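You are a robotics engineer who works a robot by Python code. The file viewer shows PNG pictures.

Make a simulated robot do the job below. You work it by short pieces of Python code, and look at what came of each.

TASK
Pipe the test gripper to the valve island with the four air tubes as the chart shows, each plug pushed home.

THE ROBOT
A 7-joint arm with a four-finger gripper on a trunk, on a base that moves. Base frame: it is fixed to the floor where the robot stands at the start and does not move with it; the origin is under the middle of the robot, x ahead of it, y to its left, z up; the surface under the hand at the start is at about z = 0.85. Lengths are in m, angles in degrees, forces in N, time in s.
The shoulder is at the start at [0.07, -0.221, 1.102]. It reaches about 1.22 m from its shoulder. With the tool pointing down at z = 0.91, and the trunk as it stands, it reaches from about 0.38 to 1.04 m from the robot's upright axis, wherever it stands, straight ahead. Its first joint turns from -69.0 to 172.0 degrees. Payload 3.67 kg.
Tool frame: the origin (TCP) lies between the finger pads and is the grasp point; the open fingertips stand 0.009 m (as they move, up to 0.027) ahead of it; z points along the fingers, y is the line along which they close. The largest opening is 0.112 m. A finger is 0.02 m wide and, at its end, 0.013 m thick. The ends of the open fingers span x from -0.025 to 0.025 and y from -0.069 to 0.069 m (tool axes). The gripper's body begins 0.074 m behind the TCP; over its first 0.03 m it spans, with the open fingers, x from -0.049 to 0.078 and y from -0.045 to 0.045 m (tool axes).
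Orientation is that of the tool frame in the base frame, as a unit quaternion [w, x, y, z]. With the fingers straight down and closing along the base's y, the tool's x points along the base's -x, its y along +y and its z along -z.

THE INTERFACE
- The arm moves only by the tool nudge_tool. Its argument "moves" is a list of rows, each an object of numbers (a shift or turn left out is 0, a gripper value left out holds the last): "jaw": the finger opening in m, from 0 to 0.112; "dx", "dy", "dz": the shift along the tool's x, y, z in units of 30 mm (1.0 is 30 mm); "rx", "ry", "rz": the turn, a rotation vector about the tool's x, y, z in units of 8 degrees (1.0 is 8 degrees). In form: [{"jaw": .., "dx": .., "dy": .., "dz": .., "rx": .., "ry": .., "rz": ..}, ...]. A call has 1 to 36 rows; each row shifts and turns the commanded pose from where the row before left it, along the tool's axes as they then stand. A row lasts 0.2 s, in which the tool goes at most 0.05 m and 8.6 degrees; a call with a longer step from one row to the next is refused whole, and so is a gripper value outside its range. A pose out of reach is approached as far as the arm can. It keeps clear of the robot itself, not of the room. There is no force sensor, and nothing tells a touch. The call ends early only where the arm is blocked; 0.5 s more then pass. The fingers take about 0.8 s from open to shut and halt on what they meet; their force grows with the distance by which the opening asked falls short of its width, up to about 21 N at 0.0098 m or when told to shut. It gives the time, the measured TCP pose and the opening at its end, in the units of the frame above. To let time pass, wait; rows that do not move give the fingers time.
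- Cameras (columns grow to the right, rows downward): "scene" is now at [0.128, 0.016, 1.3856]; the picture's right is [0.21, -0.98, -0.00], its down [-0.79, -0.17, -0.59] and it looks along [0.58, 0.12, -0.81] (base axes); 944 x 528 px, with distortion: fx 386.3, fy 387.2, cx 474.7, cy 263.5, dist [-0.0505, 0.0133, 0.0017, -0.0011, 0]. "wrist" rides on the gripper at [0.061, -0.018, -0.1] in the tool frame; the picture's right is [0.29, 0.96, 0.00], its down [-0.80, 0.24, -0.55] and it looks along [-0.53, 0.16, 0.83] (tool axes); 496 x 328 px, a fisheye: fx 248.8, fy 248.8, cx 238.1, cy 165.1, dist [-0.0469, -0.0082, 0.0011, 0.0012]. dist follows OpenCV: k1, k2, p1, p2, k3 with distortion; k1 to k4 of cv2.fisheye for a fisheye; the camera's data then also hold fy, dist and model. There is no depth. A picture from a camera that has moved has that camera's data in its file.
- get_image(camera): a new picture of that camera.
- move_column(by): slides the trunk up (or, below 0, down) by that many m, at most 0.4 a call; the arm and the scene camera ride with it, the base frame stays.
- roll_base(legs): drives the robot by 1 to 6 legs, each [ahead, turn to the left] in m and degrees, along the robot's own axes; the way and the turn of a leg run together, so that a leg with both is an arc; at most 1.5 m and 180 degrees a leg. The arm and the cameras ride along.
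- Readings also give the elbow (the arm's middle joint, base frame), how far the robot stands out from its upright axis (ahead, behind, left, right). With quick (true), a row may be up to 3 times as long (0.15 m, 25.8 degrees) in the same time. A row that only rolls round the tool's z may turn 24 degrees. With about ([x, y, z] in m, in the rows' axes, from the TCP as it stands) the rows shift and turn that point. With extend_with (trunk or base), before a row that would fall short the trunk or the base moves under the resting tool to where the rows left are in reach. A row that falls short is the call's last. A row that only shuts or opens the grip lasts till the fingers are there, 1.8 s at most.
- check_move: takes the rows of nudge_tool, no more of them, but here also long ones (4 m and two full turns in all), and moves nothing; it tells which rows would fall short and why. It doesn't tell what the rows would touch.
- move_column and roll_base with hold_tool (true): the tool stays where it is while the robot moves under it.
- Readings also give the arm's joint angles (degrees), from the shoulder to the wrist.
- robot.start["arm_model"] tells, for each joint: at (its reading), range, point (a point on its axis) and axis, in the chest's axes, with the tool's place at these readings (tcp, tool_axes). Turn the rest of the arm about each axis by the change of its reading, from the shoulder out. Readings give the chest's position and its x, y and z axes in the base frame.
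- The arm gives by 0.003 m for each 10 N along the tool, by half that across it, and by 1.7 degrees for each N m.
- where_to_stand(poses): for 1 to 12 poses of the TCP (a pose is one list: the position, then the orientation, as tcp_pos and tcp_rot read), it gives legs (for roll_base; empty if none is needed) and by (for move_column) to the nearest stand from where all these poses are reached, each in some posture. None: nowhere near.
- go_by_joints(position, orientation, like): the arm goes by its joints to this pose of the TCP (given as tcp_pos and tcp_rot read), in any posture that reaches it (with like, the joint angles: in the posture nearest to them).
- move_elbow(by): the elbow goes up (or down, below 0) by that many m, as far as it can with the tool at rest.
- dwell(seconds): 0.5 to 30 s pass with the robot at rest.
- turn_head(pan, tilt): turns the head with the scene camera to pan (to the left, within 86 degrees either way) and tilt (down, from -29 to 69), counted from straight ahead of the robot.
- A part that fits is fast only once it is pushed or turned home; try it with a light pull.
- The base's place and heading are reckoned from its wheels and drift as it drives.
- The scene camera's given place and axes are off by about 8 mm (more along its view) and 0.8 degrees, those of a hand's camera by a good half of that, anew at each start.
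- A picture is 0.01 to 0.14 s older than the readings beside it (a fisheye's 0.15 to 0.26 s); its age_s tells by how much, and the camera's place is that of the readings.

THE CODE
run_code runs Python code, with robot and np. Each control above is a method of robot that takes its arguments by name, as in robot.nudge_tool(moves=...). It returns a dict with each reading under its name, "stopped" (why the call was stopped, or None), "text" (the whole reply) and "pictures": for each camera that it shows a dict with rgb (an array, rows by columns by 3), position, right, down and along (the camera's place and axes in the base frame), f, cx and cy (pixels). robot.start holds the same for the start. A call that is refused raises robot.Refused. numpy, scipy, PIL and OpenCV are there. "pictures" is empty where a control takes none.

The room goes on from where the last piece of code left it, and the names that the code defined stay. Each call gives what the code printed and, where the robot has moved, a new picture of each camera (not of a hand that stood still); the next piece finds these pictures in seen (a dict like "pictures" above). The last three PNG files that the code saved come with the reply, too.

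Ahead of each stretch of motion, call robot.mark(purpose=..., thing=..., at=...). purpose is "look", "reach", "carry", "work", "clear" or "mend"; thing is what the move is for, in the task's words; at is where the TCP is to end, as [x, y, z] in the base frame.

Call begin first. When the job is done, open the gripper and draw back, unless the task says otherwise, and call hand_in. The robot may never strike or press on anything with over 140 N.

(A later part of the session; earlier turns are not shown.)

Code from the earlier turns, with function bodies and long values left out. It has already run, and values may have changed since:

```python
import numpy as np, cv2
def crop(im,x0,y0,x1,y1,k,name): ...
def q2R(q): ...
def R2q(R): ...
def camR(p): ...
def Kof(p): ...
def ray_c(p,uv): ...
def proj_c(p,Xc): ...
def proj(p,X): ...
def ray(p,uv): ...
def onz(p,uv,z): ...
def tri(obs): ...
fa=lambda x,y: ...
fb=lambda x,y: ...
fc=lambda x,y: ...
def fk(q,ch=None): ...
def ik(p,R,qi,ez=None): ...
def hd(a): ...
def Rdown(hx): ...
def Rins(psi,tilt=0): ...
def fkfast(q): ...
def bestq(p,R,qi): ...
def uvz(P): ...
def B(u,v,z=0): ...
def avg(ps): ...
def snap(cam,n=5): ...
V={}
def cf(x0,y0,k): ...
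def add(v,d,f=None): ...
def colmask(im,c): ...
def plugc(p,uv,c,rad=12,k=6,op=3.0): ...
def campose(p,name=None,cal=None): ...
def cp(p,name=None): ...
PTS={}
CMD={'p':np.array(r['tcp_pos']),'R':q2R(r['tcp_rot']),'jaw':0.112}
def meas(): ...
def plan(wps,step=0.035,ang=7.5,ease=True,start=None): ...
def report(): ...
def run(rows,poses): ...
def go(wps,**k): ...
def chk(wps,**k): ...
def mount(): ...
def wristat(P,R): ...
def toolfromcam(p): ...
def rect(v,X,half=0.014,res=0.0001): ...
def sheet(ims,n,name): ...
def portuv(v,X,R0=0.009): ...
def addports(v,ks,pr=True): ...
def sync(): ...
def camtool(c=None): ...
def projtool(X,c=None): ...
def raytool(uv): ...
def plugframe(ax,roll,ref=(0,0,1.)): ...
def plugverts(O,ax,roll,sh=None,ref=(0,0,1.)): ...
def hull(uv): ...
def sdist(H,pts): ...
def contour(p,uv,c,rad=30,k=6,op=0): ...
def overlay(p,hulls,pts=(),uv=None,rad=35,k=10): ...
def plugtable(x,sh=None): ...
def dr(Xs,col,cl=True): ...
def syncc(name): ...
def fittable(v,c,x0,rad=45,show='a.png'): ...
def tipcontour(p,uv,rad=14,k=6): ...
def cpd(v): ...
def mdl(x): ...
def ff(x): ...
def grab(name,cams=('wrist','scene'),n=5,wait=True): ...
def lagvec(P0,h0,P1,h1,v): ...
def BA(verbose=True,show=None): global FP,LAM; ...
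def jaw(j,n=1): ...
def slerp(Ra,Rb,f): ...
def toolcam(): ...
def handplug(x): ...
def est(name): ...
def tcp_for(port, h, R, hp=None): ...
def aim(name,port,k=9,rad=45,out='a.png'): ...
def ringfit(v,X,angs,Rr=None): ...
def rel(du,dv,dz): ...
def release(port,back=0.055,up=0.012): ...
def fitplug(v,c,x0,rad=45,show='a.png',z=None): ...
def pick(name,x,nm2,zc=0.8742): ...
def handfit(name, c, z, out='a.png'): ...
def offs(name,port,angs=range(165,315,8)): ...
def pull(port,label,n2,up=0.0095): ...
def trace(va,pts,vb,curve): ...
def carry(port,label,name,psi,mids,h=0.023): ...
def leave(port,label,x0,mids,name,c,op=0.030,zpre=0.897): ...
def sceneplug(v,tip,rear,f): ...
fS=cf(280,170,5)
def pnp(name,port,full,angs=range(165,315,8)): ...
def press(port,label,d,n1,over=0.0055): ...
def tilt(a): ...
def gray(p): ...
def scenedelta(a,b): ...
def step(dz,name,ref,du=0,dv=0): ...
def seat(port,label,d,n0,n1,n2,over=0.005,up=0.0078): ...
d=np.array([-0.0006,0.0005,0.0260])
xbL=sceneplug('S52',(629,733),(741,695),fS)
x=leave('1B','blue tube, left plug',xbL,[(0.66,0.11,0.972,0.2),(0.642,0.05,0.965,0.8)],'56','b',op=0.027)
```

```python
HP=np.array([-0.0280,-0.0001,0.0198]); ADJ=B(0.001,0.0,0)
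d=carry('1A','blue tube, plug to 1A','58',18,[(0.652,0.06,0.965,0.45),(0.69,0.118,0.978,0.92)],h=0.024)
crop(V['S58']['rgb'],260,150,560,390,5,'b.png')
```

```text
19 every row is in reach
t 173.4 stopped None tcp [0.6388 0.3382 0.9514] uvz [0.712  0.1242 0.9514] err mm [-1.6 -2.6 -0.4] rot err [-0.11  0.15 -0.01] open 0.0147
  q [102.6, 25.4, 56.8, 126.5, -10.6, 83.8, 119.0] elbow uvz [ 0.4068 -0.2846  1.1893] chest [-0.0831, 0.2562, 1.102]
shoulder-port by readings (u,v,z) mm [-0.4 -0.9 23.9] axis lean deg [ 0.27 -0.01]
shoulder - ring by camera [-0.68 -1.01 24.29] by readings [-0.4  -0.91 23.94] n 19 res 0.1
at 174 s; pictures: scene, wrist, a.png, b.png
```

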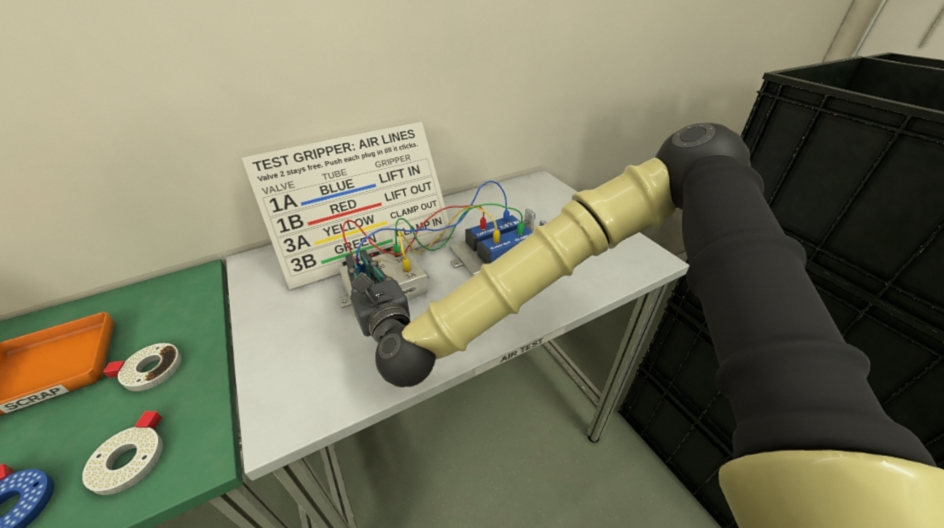

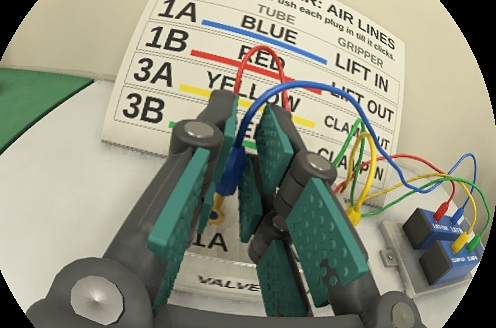

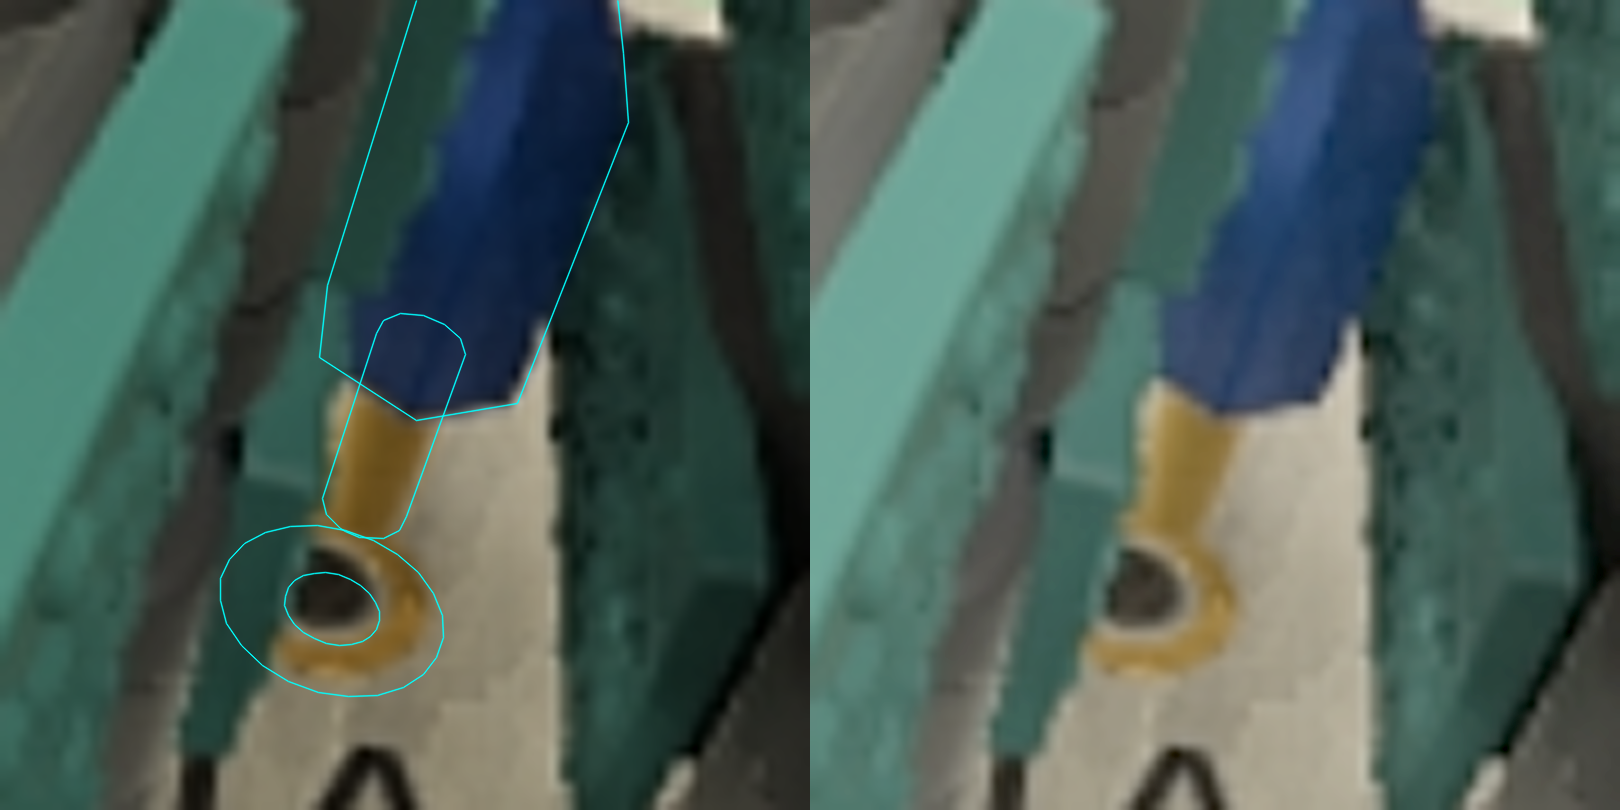

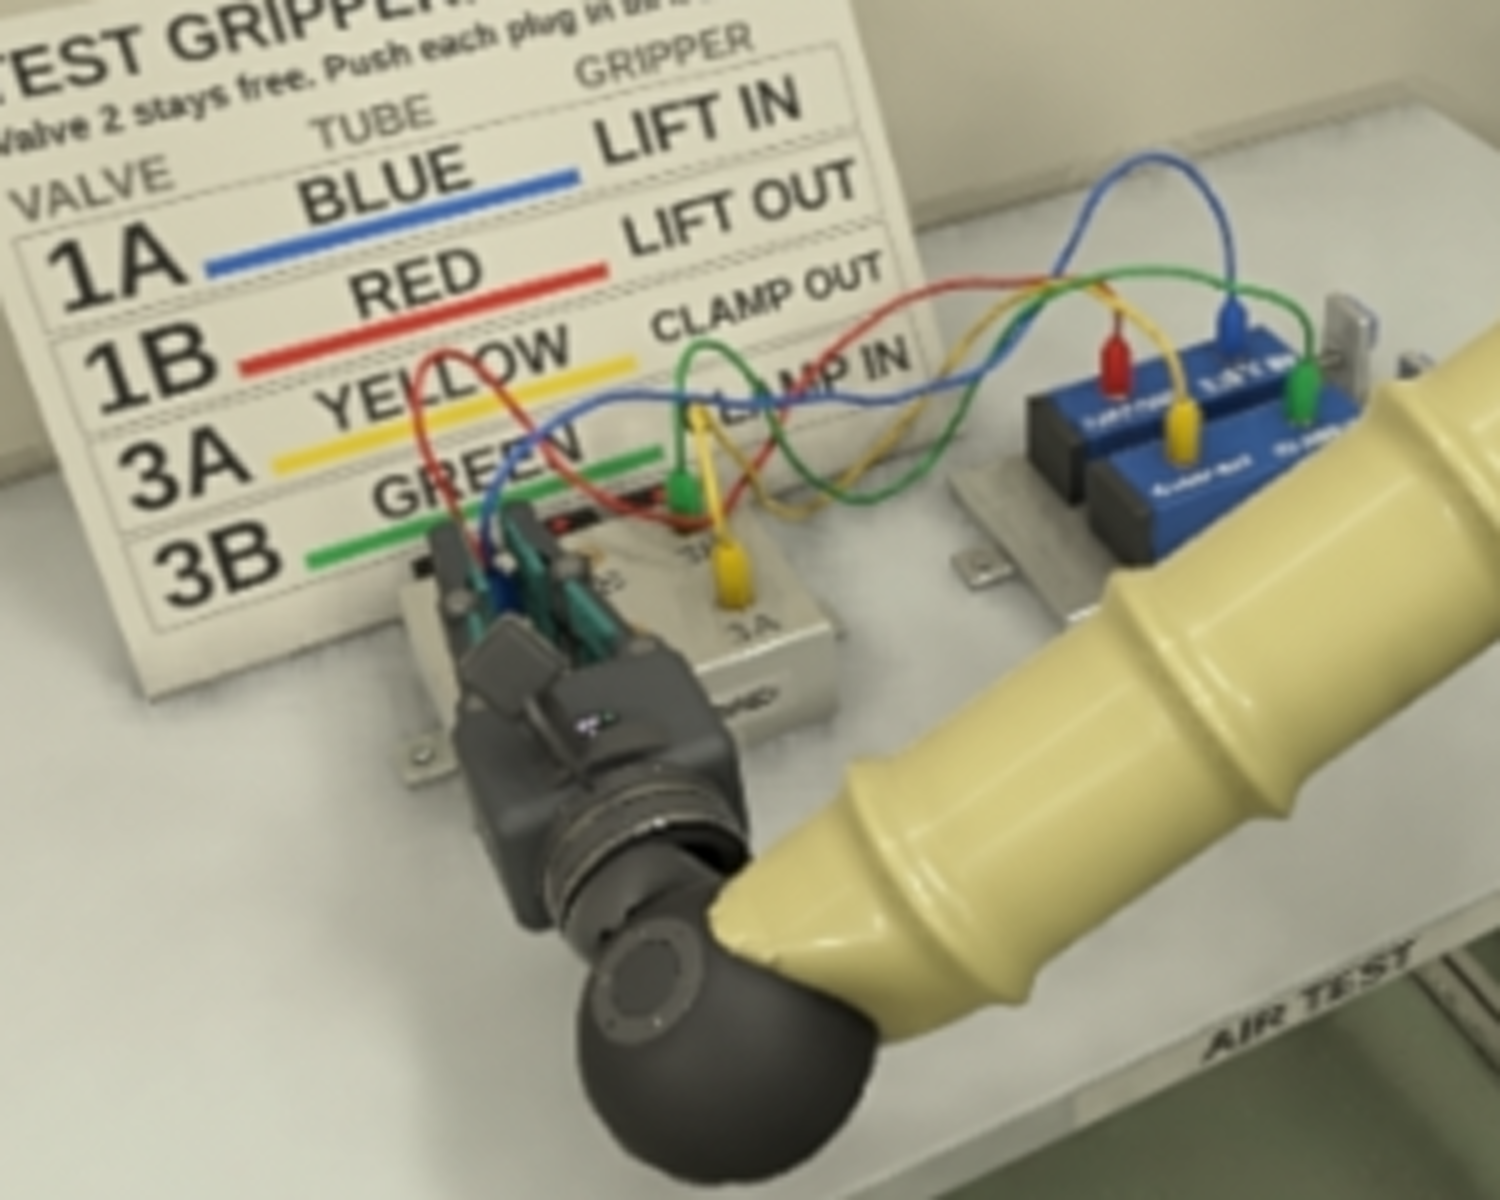

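```python
d=np.array([-0.0006,-0.0009,0.0235])
seat('1A','blue tube in 1A',d,'58','59','60',up=0.0077)
```

```text
t 175.6 stopped None tcp [0.6388 0.3407 0.9284] uvz [0.7128 0.1266 0.9284] err mm [-1.9 -1.1  5.1] rot err [-0.04 -0.25 -0.02] open 0.0147
  q [100.4, 24.6, 55.8, 125.3, -13.1, 84.9, 119.7] elbow uvz [ 0.4131 -0.2788  1.1714] chest [-0.084, 0.2559, 1.1021]
shoulder-port by readings (u,v,z) mm [-0.1  0.5  1.1] axis lean deg [-0.23  0.07]
press pitch [ 0.021 -0.064  0.001]
t 176.7 stopped None tcp [0.6393 0.3408 0.9288] uvz [0.7133 0.1266 0.9288] err mm [-1.4 -1.  -2.2] rot err [-0.33  0.52  0.14] open 0.0147
  q [100.7, 24.8, 56.0, 125.6, -12.1, 84.3, 119.4] elbow uvz [ 0.4111 -0.2843  1.1732] chest [-0.0823, 0.2575, 1.1017]
shoulder-port by readings (u,v,z) mm [ 0.4 -0.3  0.1] axis lean deg [0.84 0.07]
pull pitch [-0.     0.032  0.006]
at 177 s; pictures: scene, wrist, a.png, b.png
```

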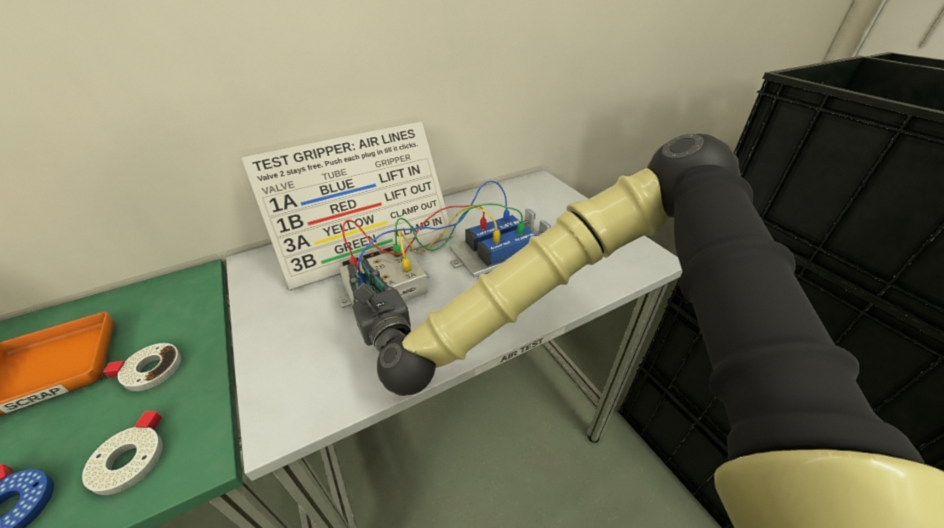

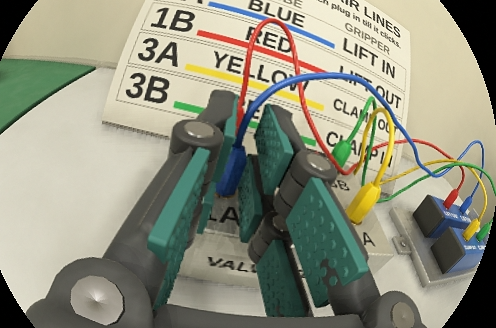

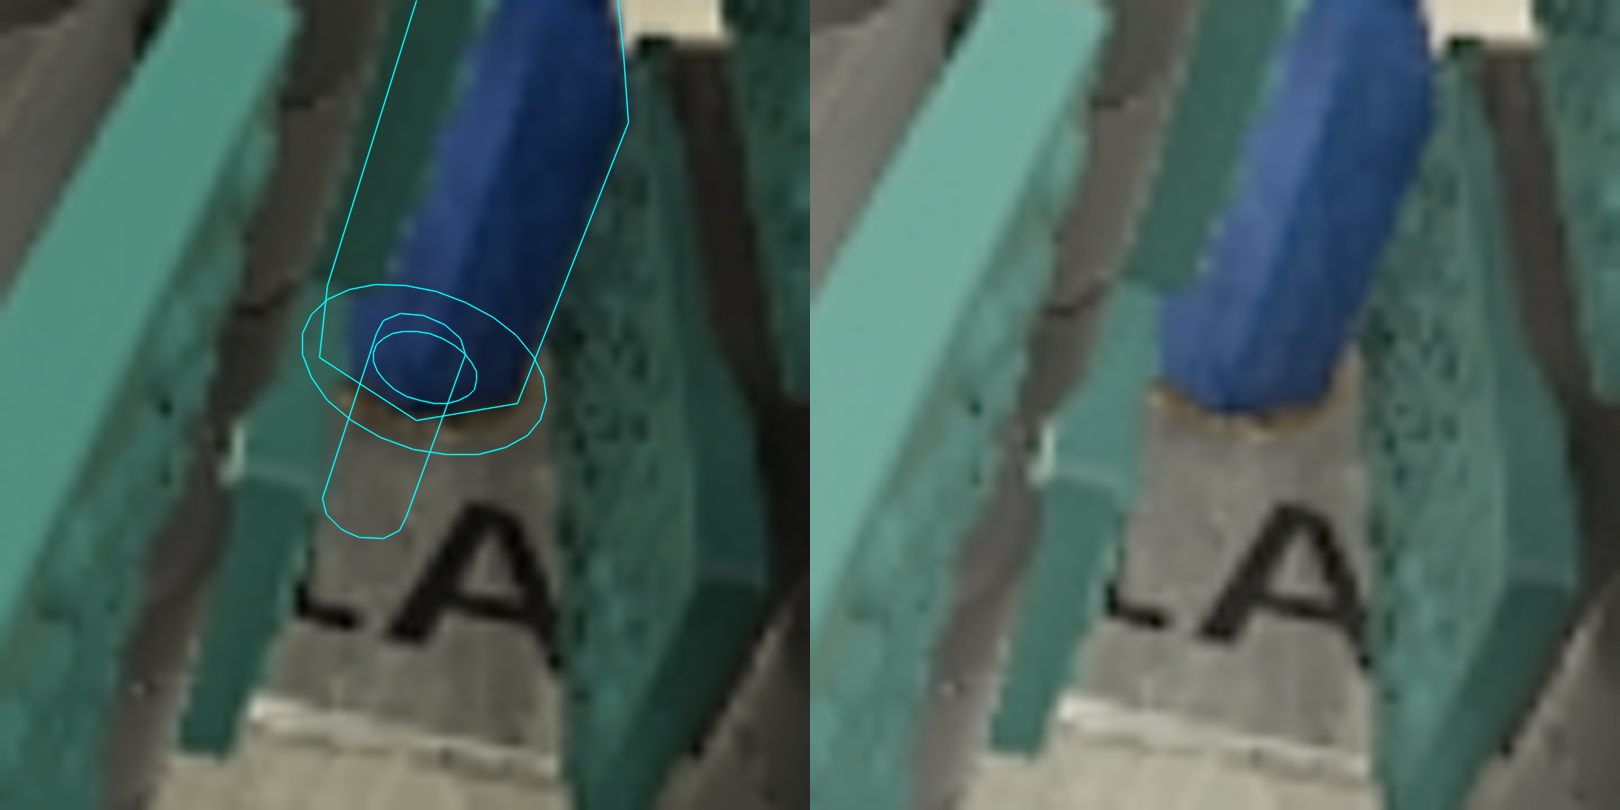

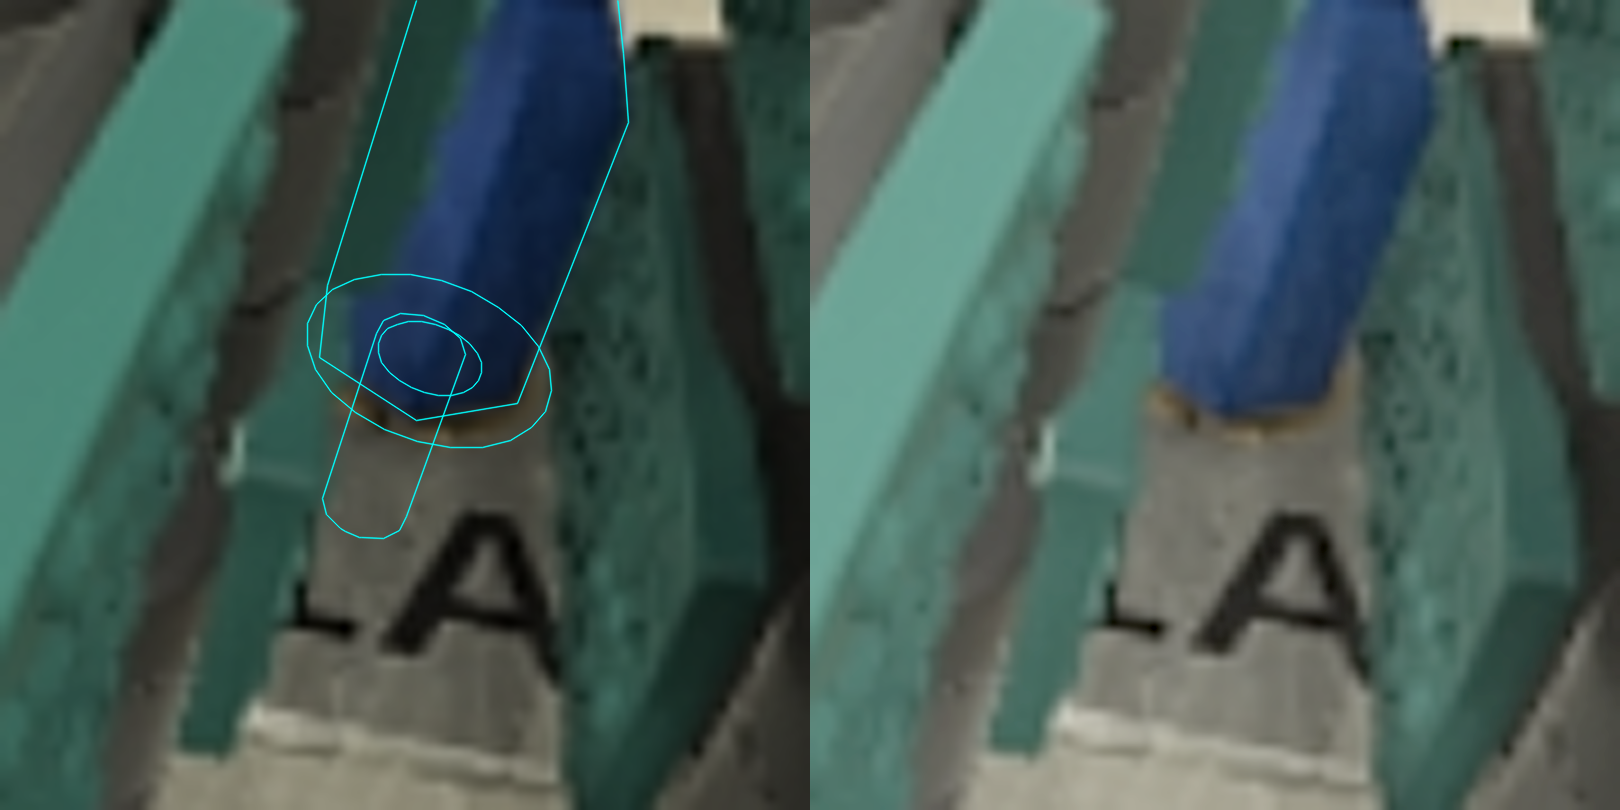

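```python
R=CMD['R']; z=R[:,2].copy(); z[2]=0; z/=np.linalg.norm(z); P=CMD['p']+[0,0,-0.002]; dd=R.T@(P-CMD['p'])/0.03
rows=[dict(dx=float(dd[0]),dy=float(dd[1]),dz=float(dd[2]),jaw=0.03),{},{}]; poses=[(P,R,0.03)]*3
Rf=Rins(18,20); print(Rf[:,2])
r2,p2=plan([(P-z*0.022+[0,0,0.002],R),(P-z*0.05+[0,0,0.010],R)],step=0.02,ease=False,start=dict(p=P,R=R,jaw=0.03))
r3,p3=plan([(B(0.61,0.07,0.975),slerp(R,Rf,0.5),0.07),(B(0.585,-0.04,1.0),Rf,0.112)],start=dict(p=p2[-1][0],R=R,jaw=0.03))
t=robot.check_move(moves=rows+r2+r3)['text']; print(t)
if 'every row is in reach' in t:
    robot.mark(purpose='clear',thing='plug in 1A, hand clear of the air tubes',at=list(p3[-1][0]))
    run(rows+r2+r3,poses+p2+p3); grab('61',n=8)
    crop(V['W61']['rgb'],0,40,496,300,3,'a.png'); crop(V['S61']['rgb'],320,160,570,320,6,'b.png')
```

```text
[ 0.8937  0.2904 -0.342 ]
would fall short: row 11 (row 11: joint 4 at its end (1 is at the shoulder); short by 0.018 m and 1.0 degrees; another posture of the arm reaches the last pose; with extend_with the robot looks for a place from which the rows are in reach)
at 177 s; pictures: scene, wrist
```

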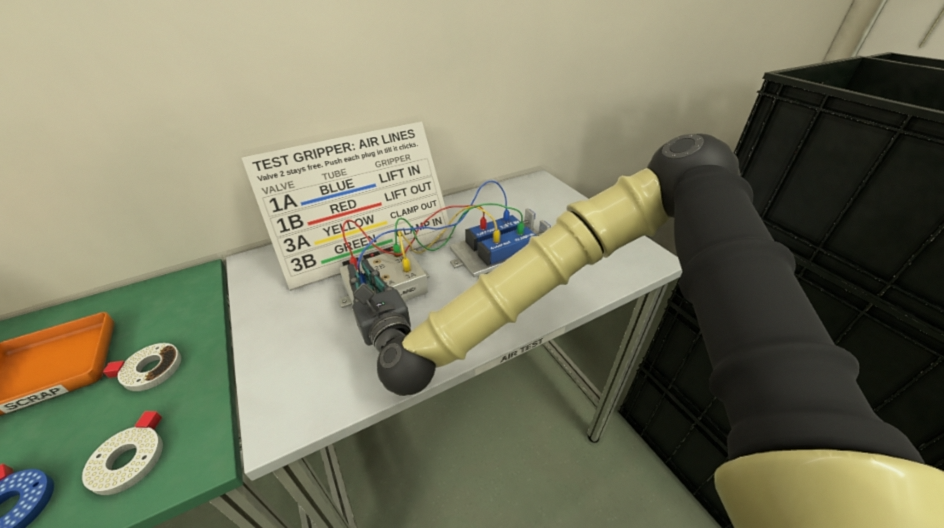

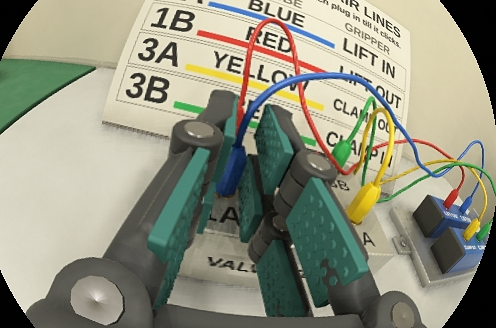

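```python
Rf=Rins(18,35)
r3,p3=plan([(B(0.632,0.08,0.98),slerp(R,Rf,0.5),0.06),(B(0.605,-0.03,1.01),Rf,0.112)],start=dict(p=p2[-1][0],R=R,jaw=0.03))
t=robot.check_move(moves=rows+r2+r3)['text']; print(t)
if 'every row is in reach' in t:
    robot.mark(purpose='clear',thing='plug in 1A, hand clear of the air tubes',at=list(p3[-1][0]))
    run(rows+r2+r3,poses+p2+p3); grab('61',n=8)
    crop(V['W61']['rgb'],0,0,496,260,3,'a.png'); crop(V['S61']['rgb'],320,160,570,320,6,'b.png')
```

```text
every row is in reach
t 180.3 stopped None tcp [0.5866 0.1595 1.0099] uvz [ 0.6072 -0.0296  1.0099] err mm [ 1.9  1.1 -0.1] rot err [0.41 0.07 0.38] open 0.1119
  q [126.8, 50.7, 54.1, 138.2, 40.5, 55.3, 92.0] elbow uvz [ 0.18   -0.4117  1.2991] chest [-0.0815, 0.2564, 1.1024]
at 181 s; pictures: scene, wrist, a.png, b.png
```

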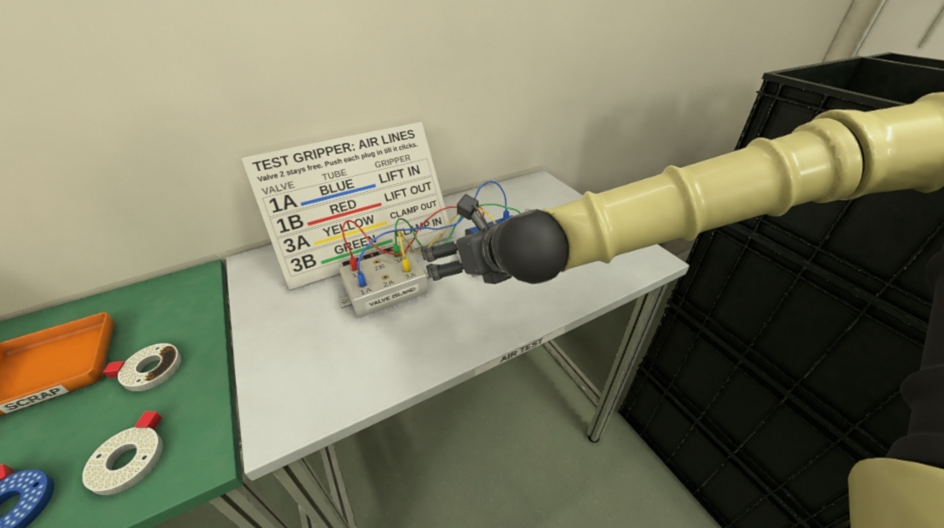

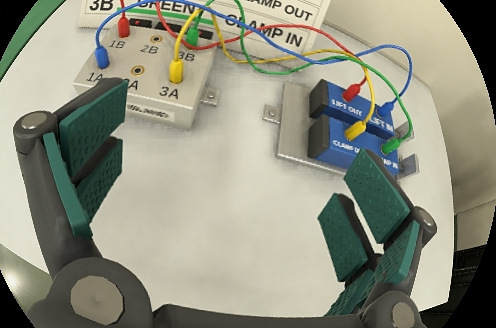

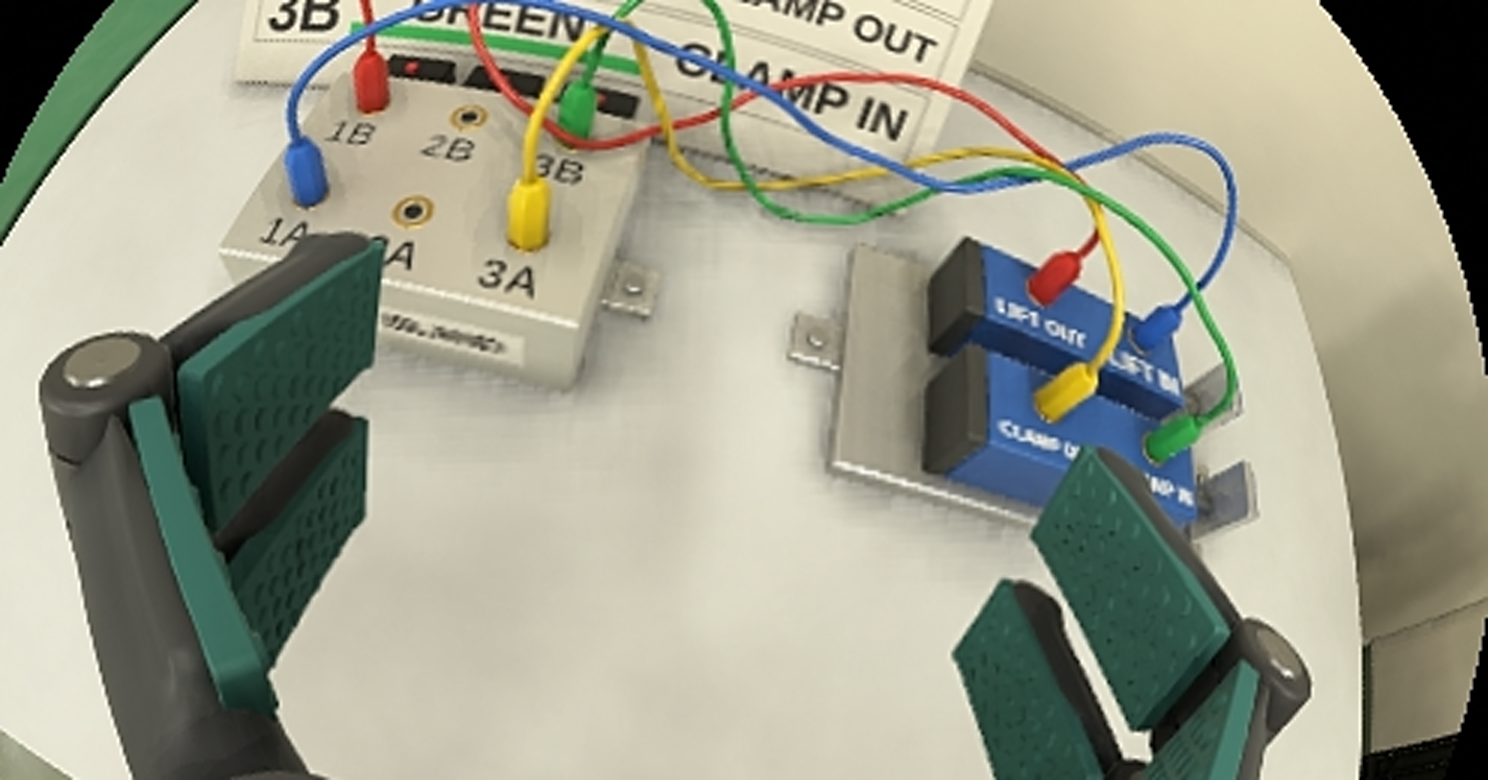

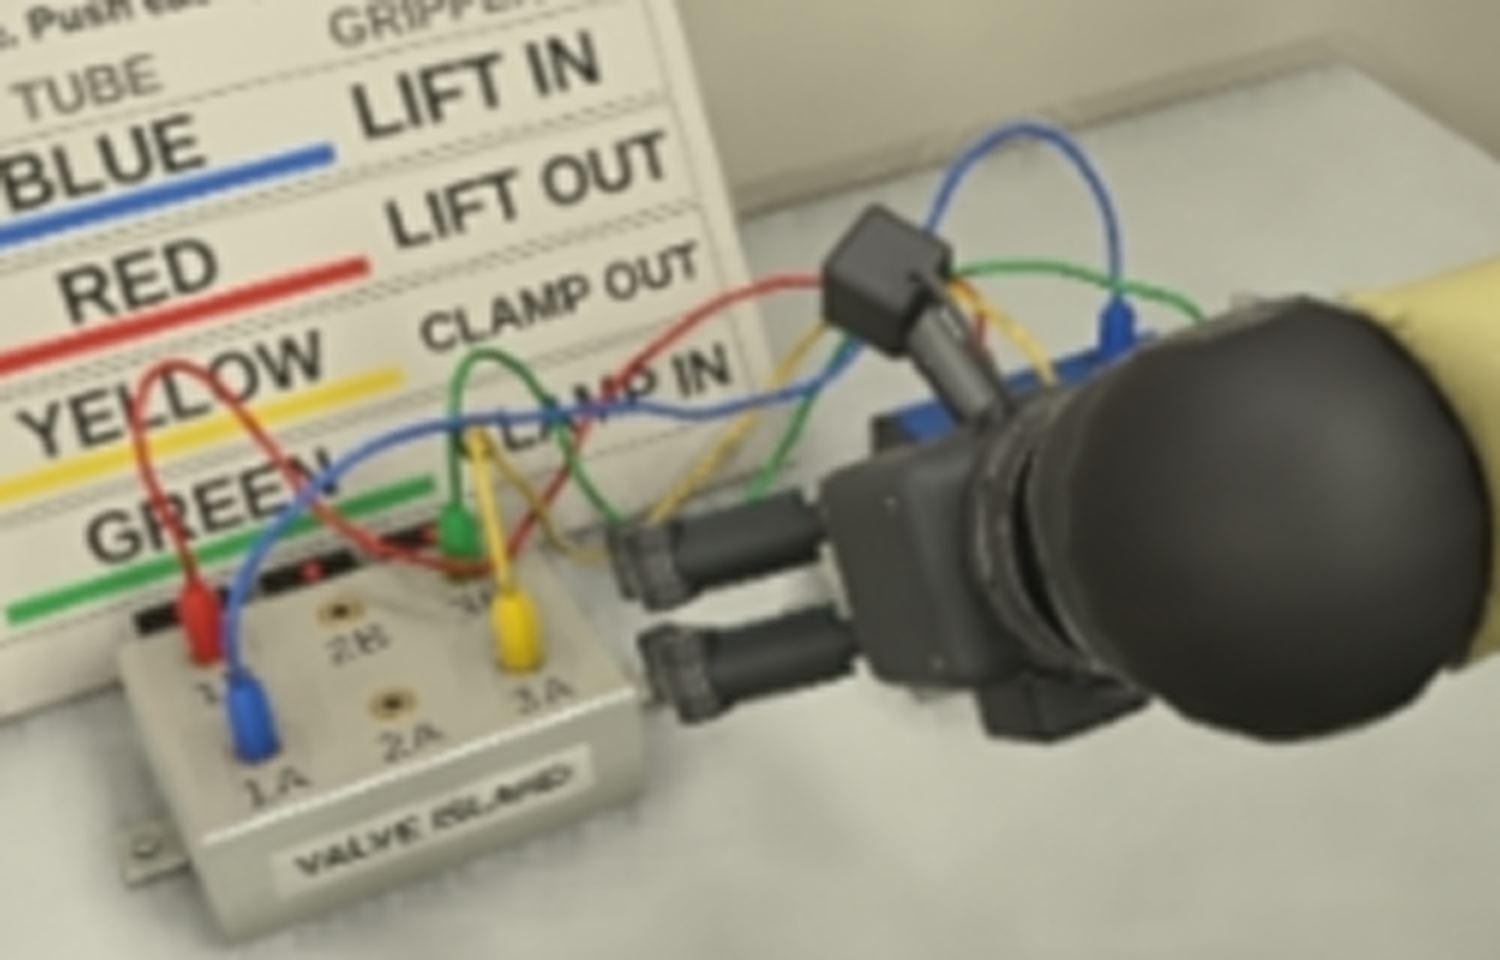

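```python
p=cp(V['W61']); off=np.mean([portuv('W61',PTS[k],0.005)[0]-proj(p,PTS[k])[0] for k in('2A','2B')],0); print('pixel offset at the free ports',off)
ims=[]
for k in ['1A','1B','3A','3B','LO','LI','CO','CI']:
    O=PTS[k].copy(); O[2]=0.9005; b,_=plugverts(O,[0,0,-1],0.52,ref=hd(18)); H=hull(proj(p,b))+off
    im=overlay(V['W61'],[H],rad=19,k=10); cv2.putText(im,k,(8,28),0,1,(0,0,0),2); ims.append(im)
sheet(ims,4,'a.png')
```

```text
pixel offset at the free ports [-1.1904 -0.4377]
at 181 s; pictures: a.png
```

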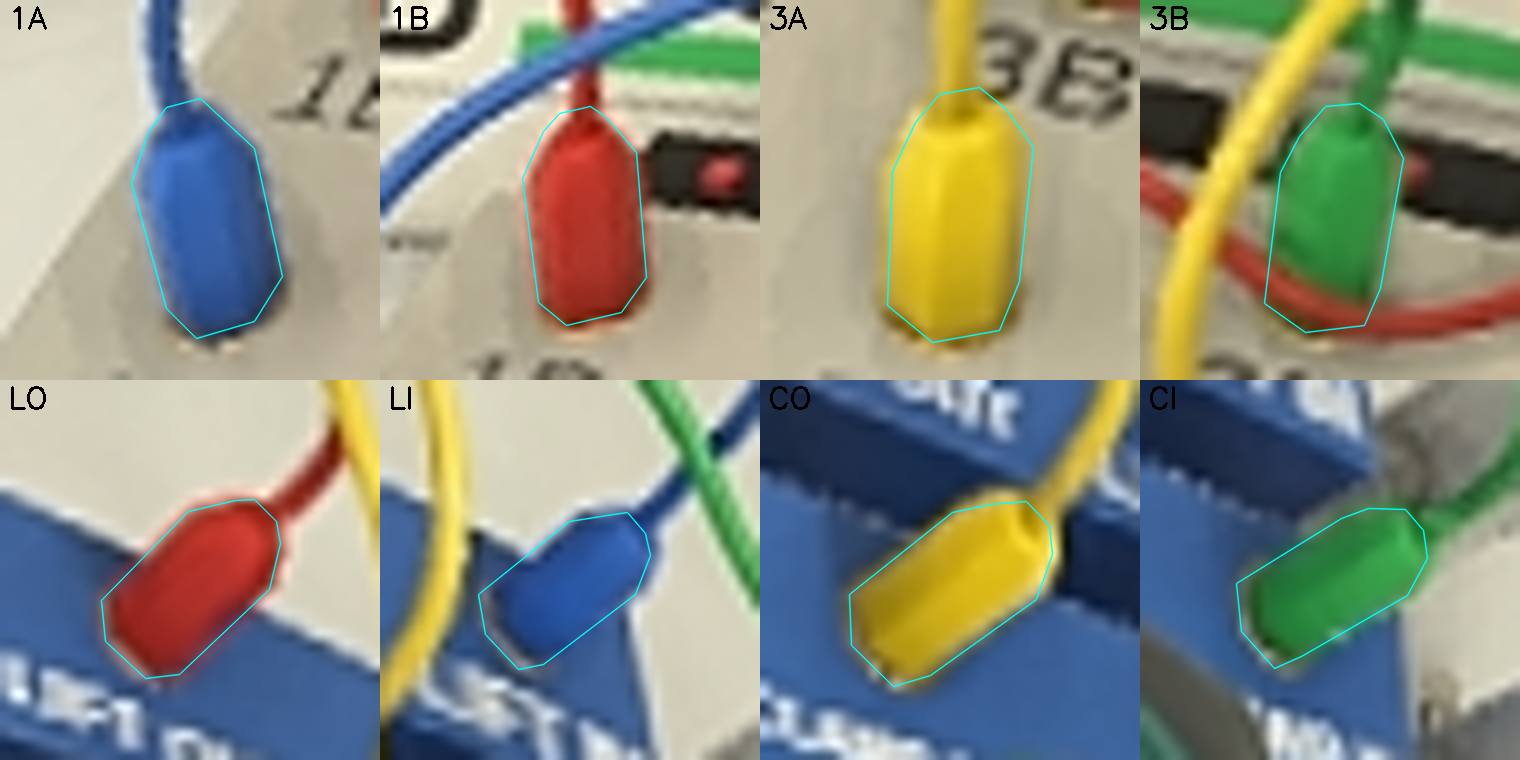

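Request:
hand_in()

```text
Handed in.
```

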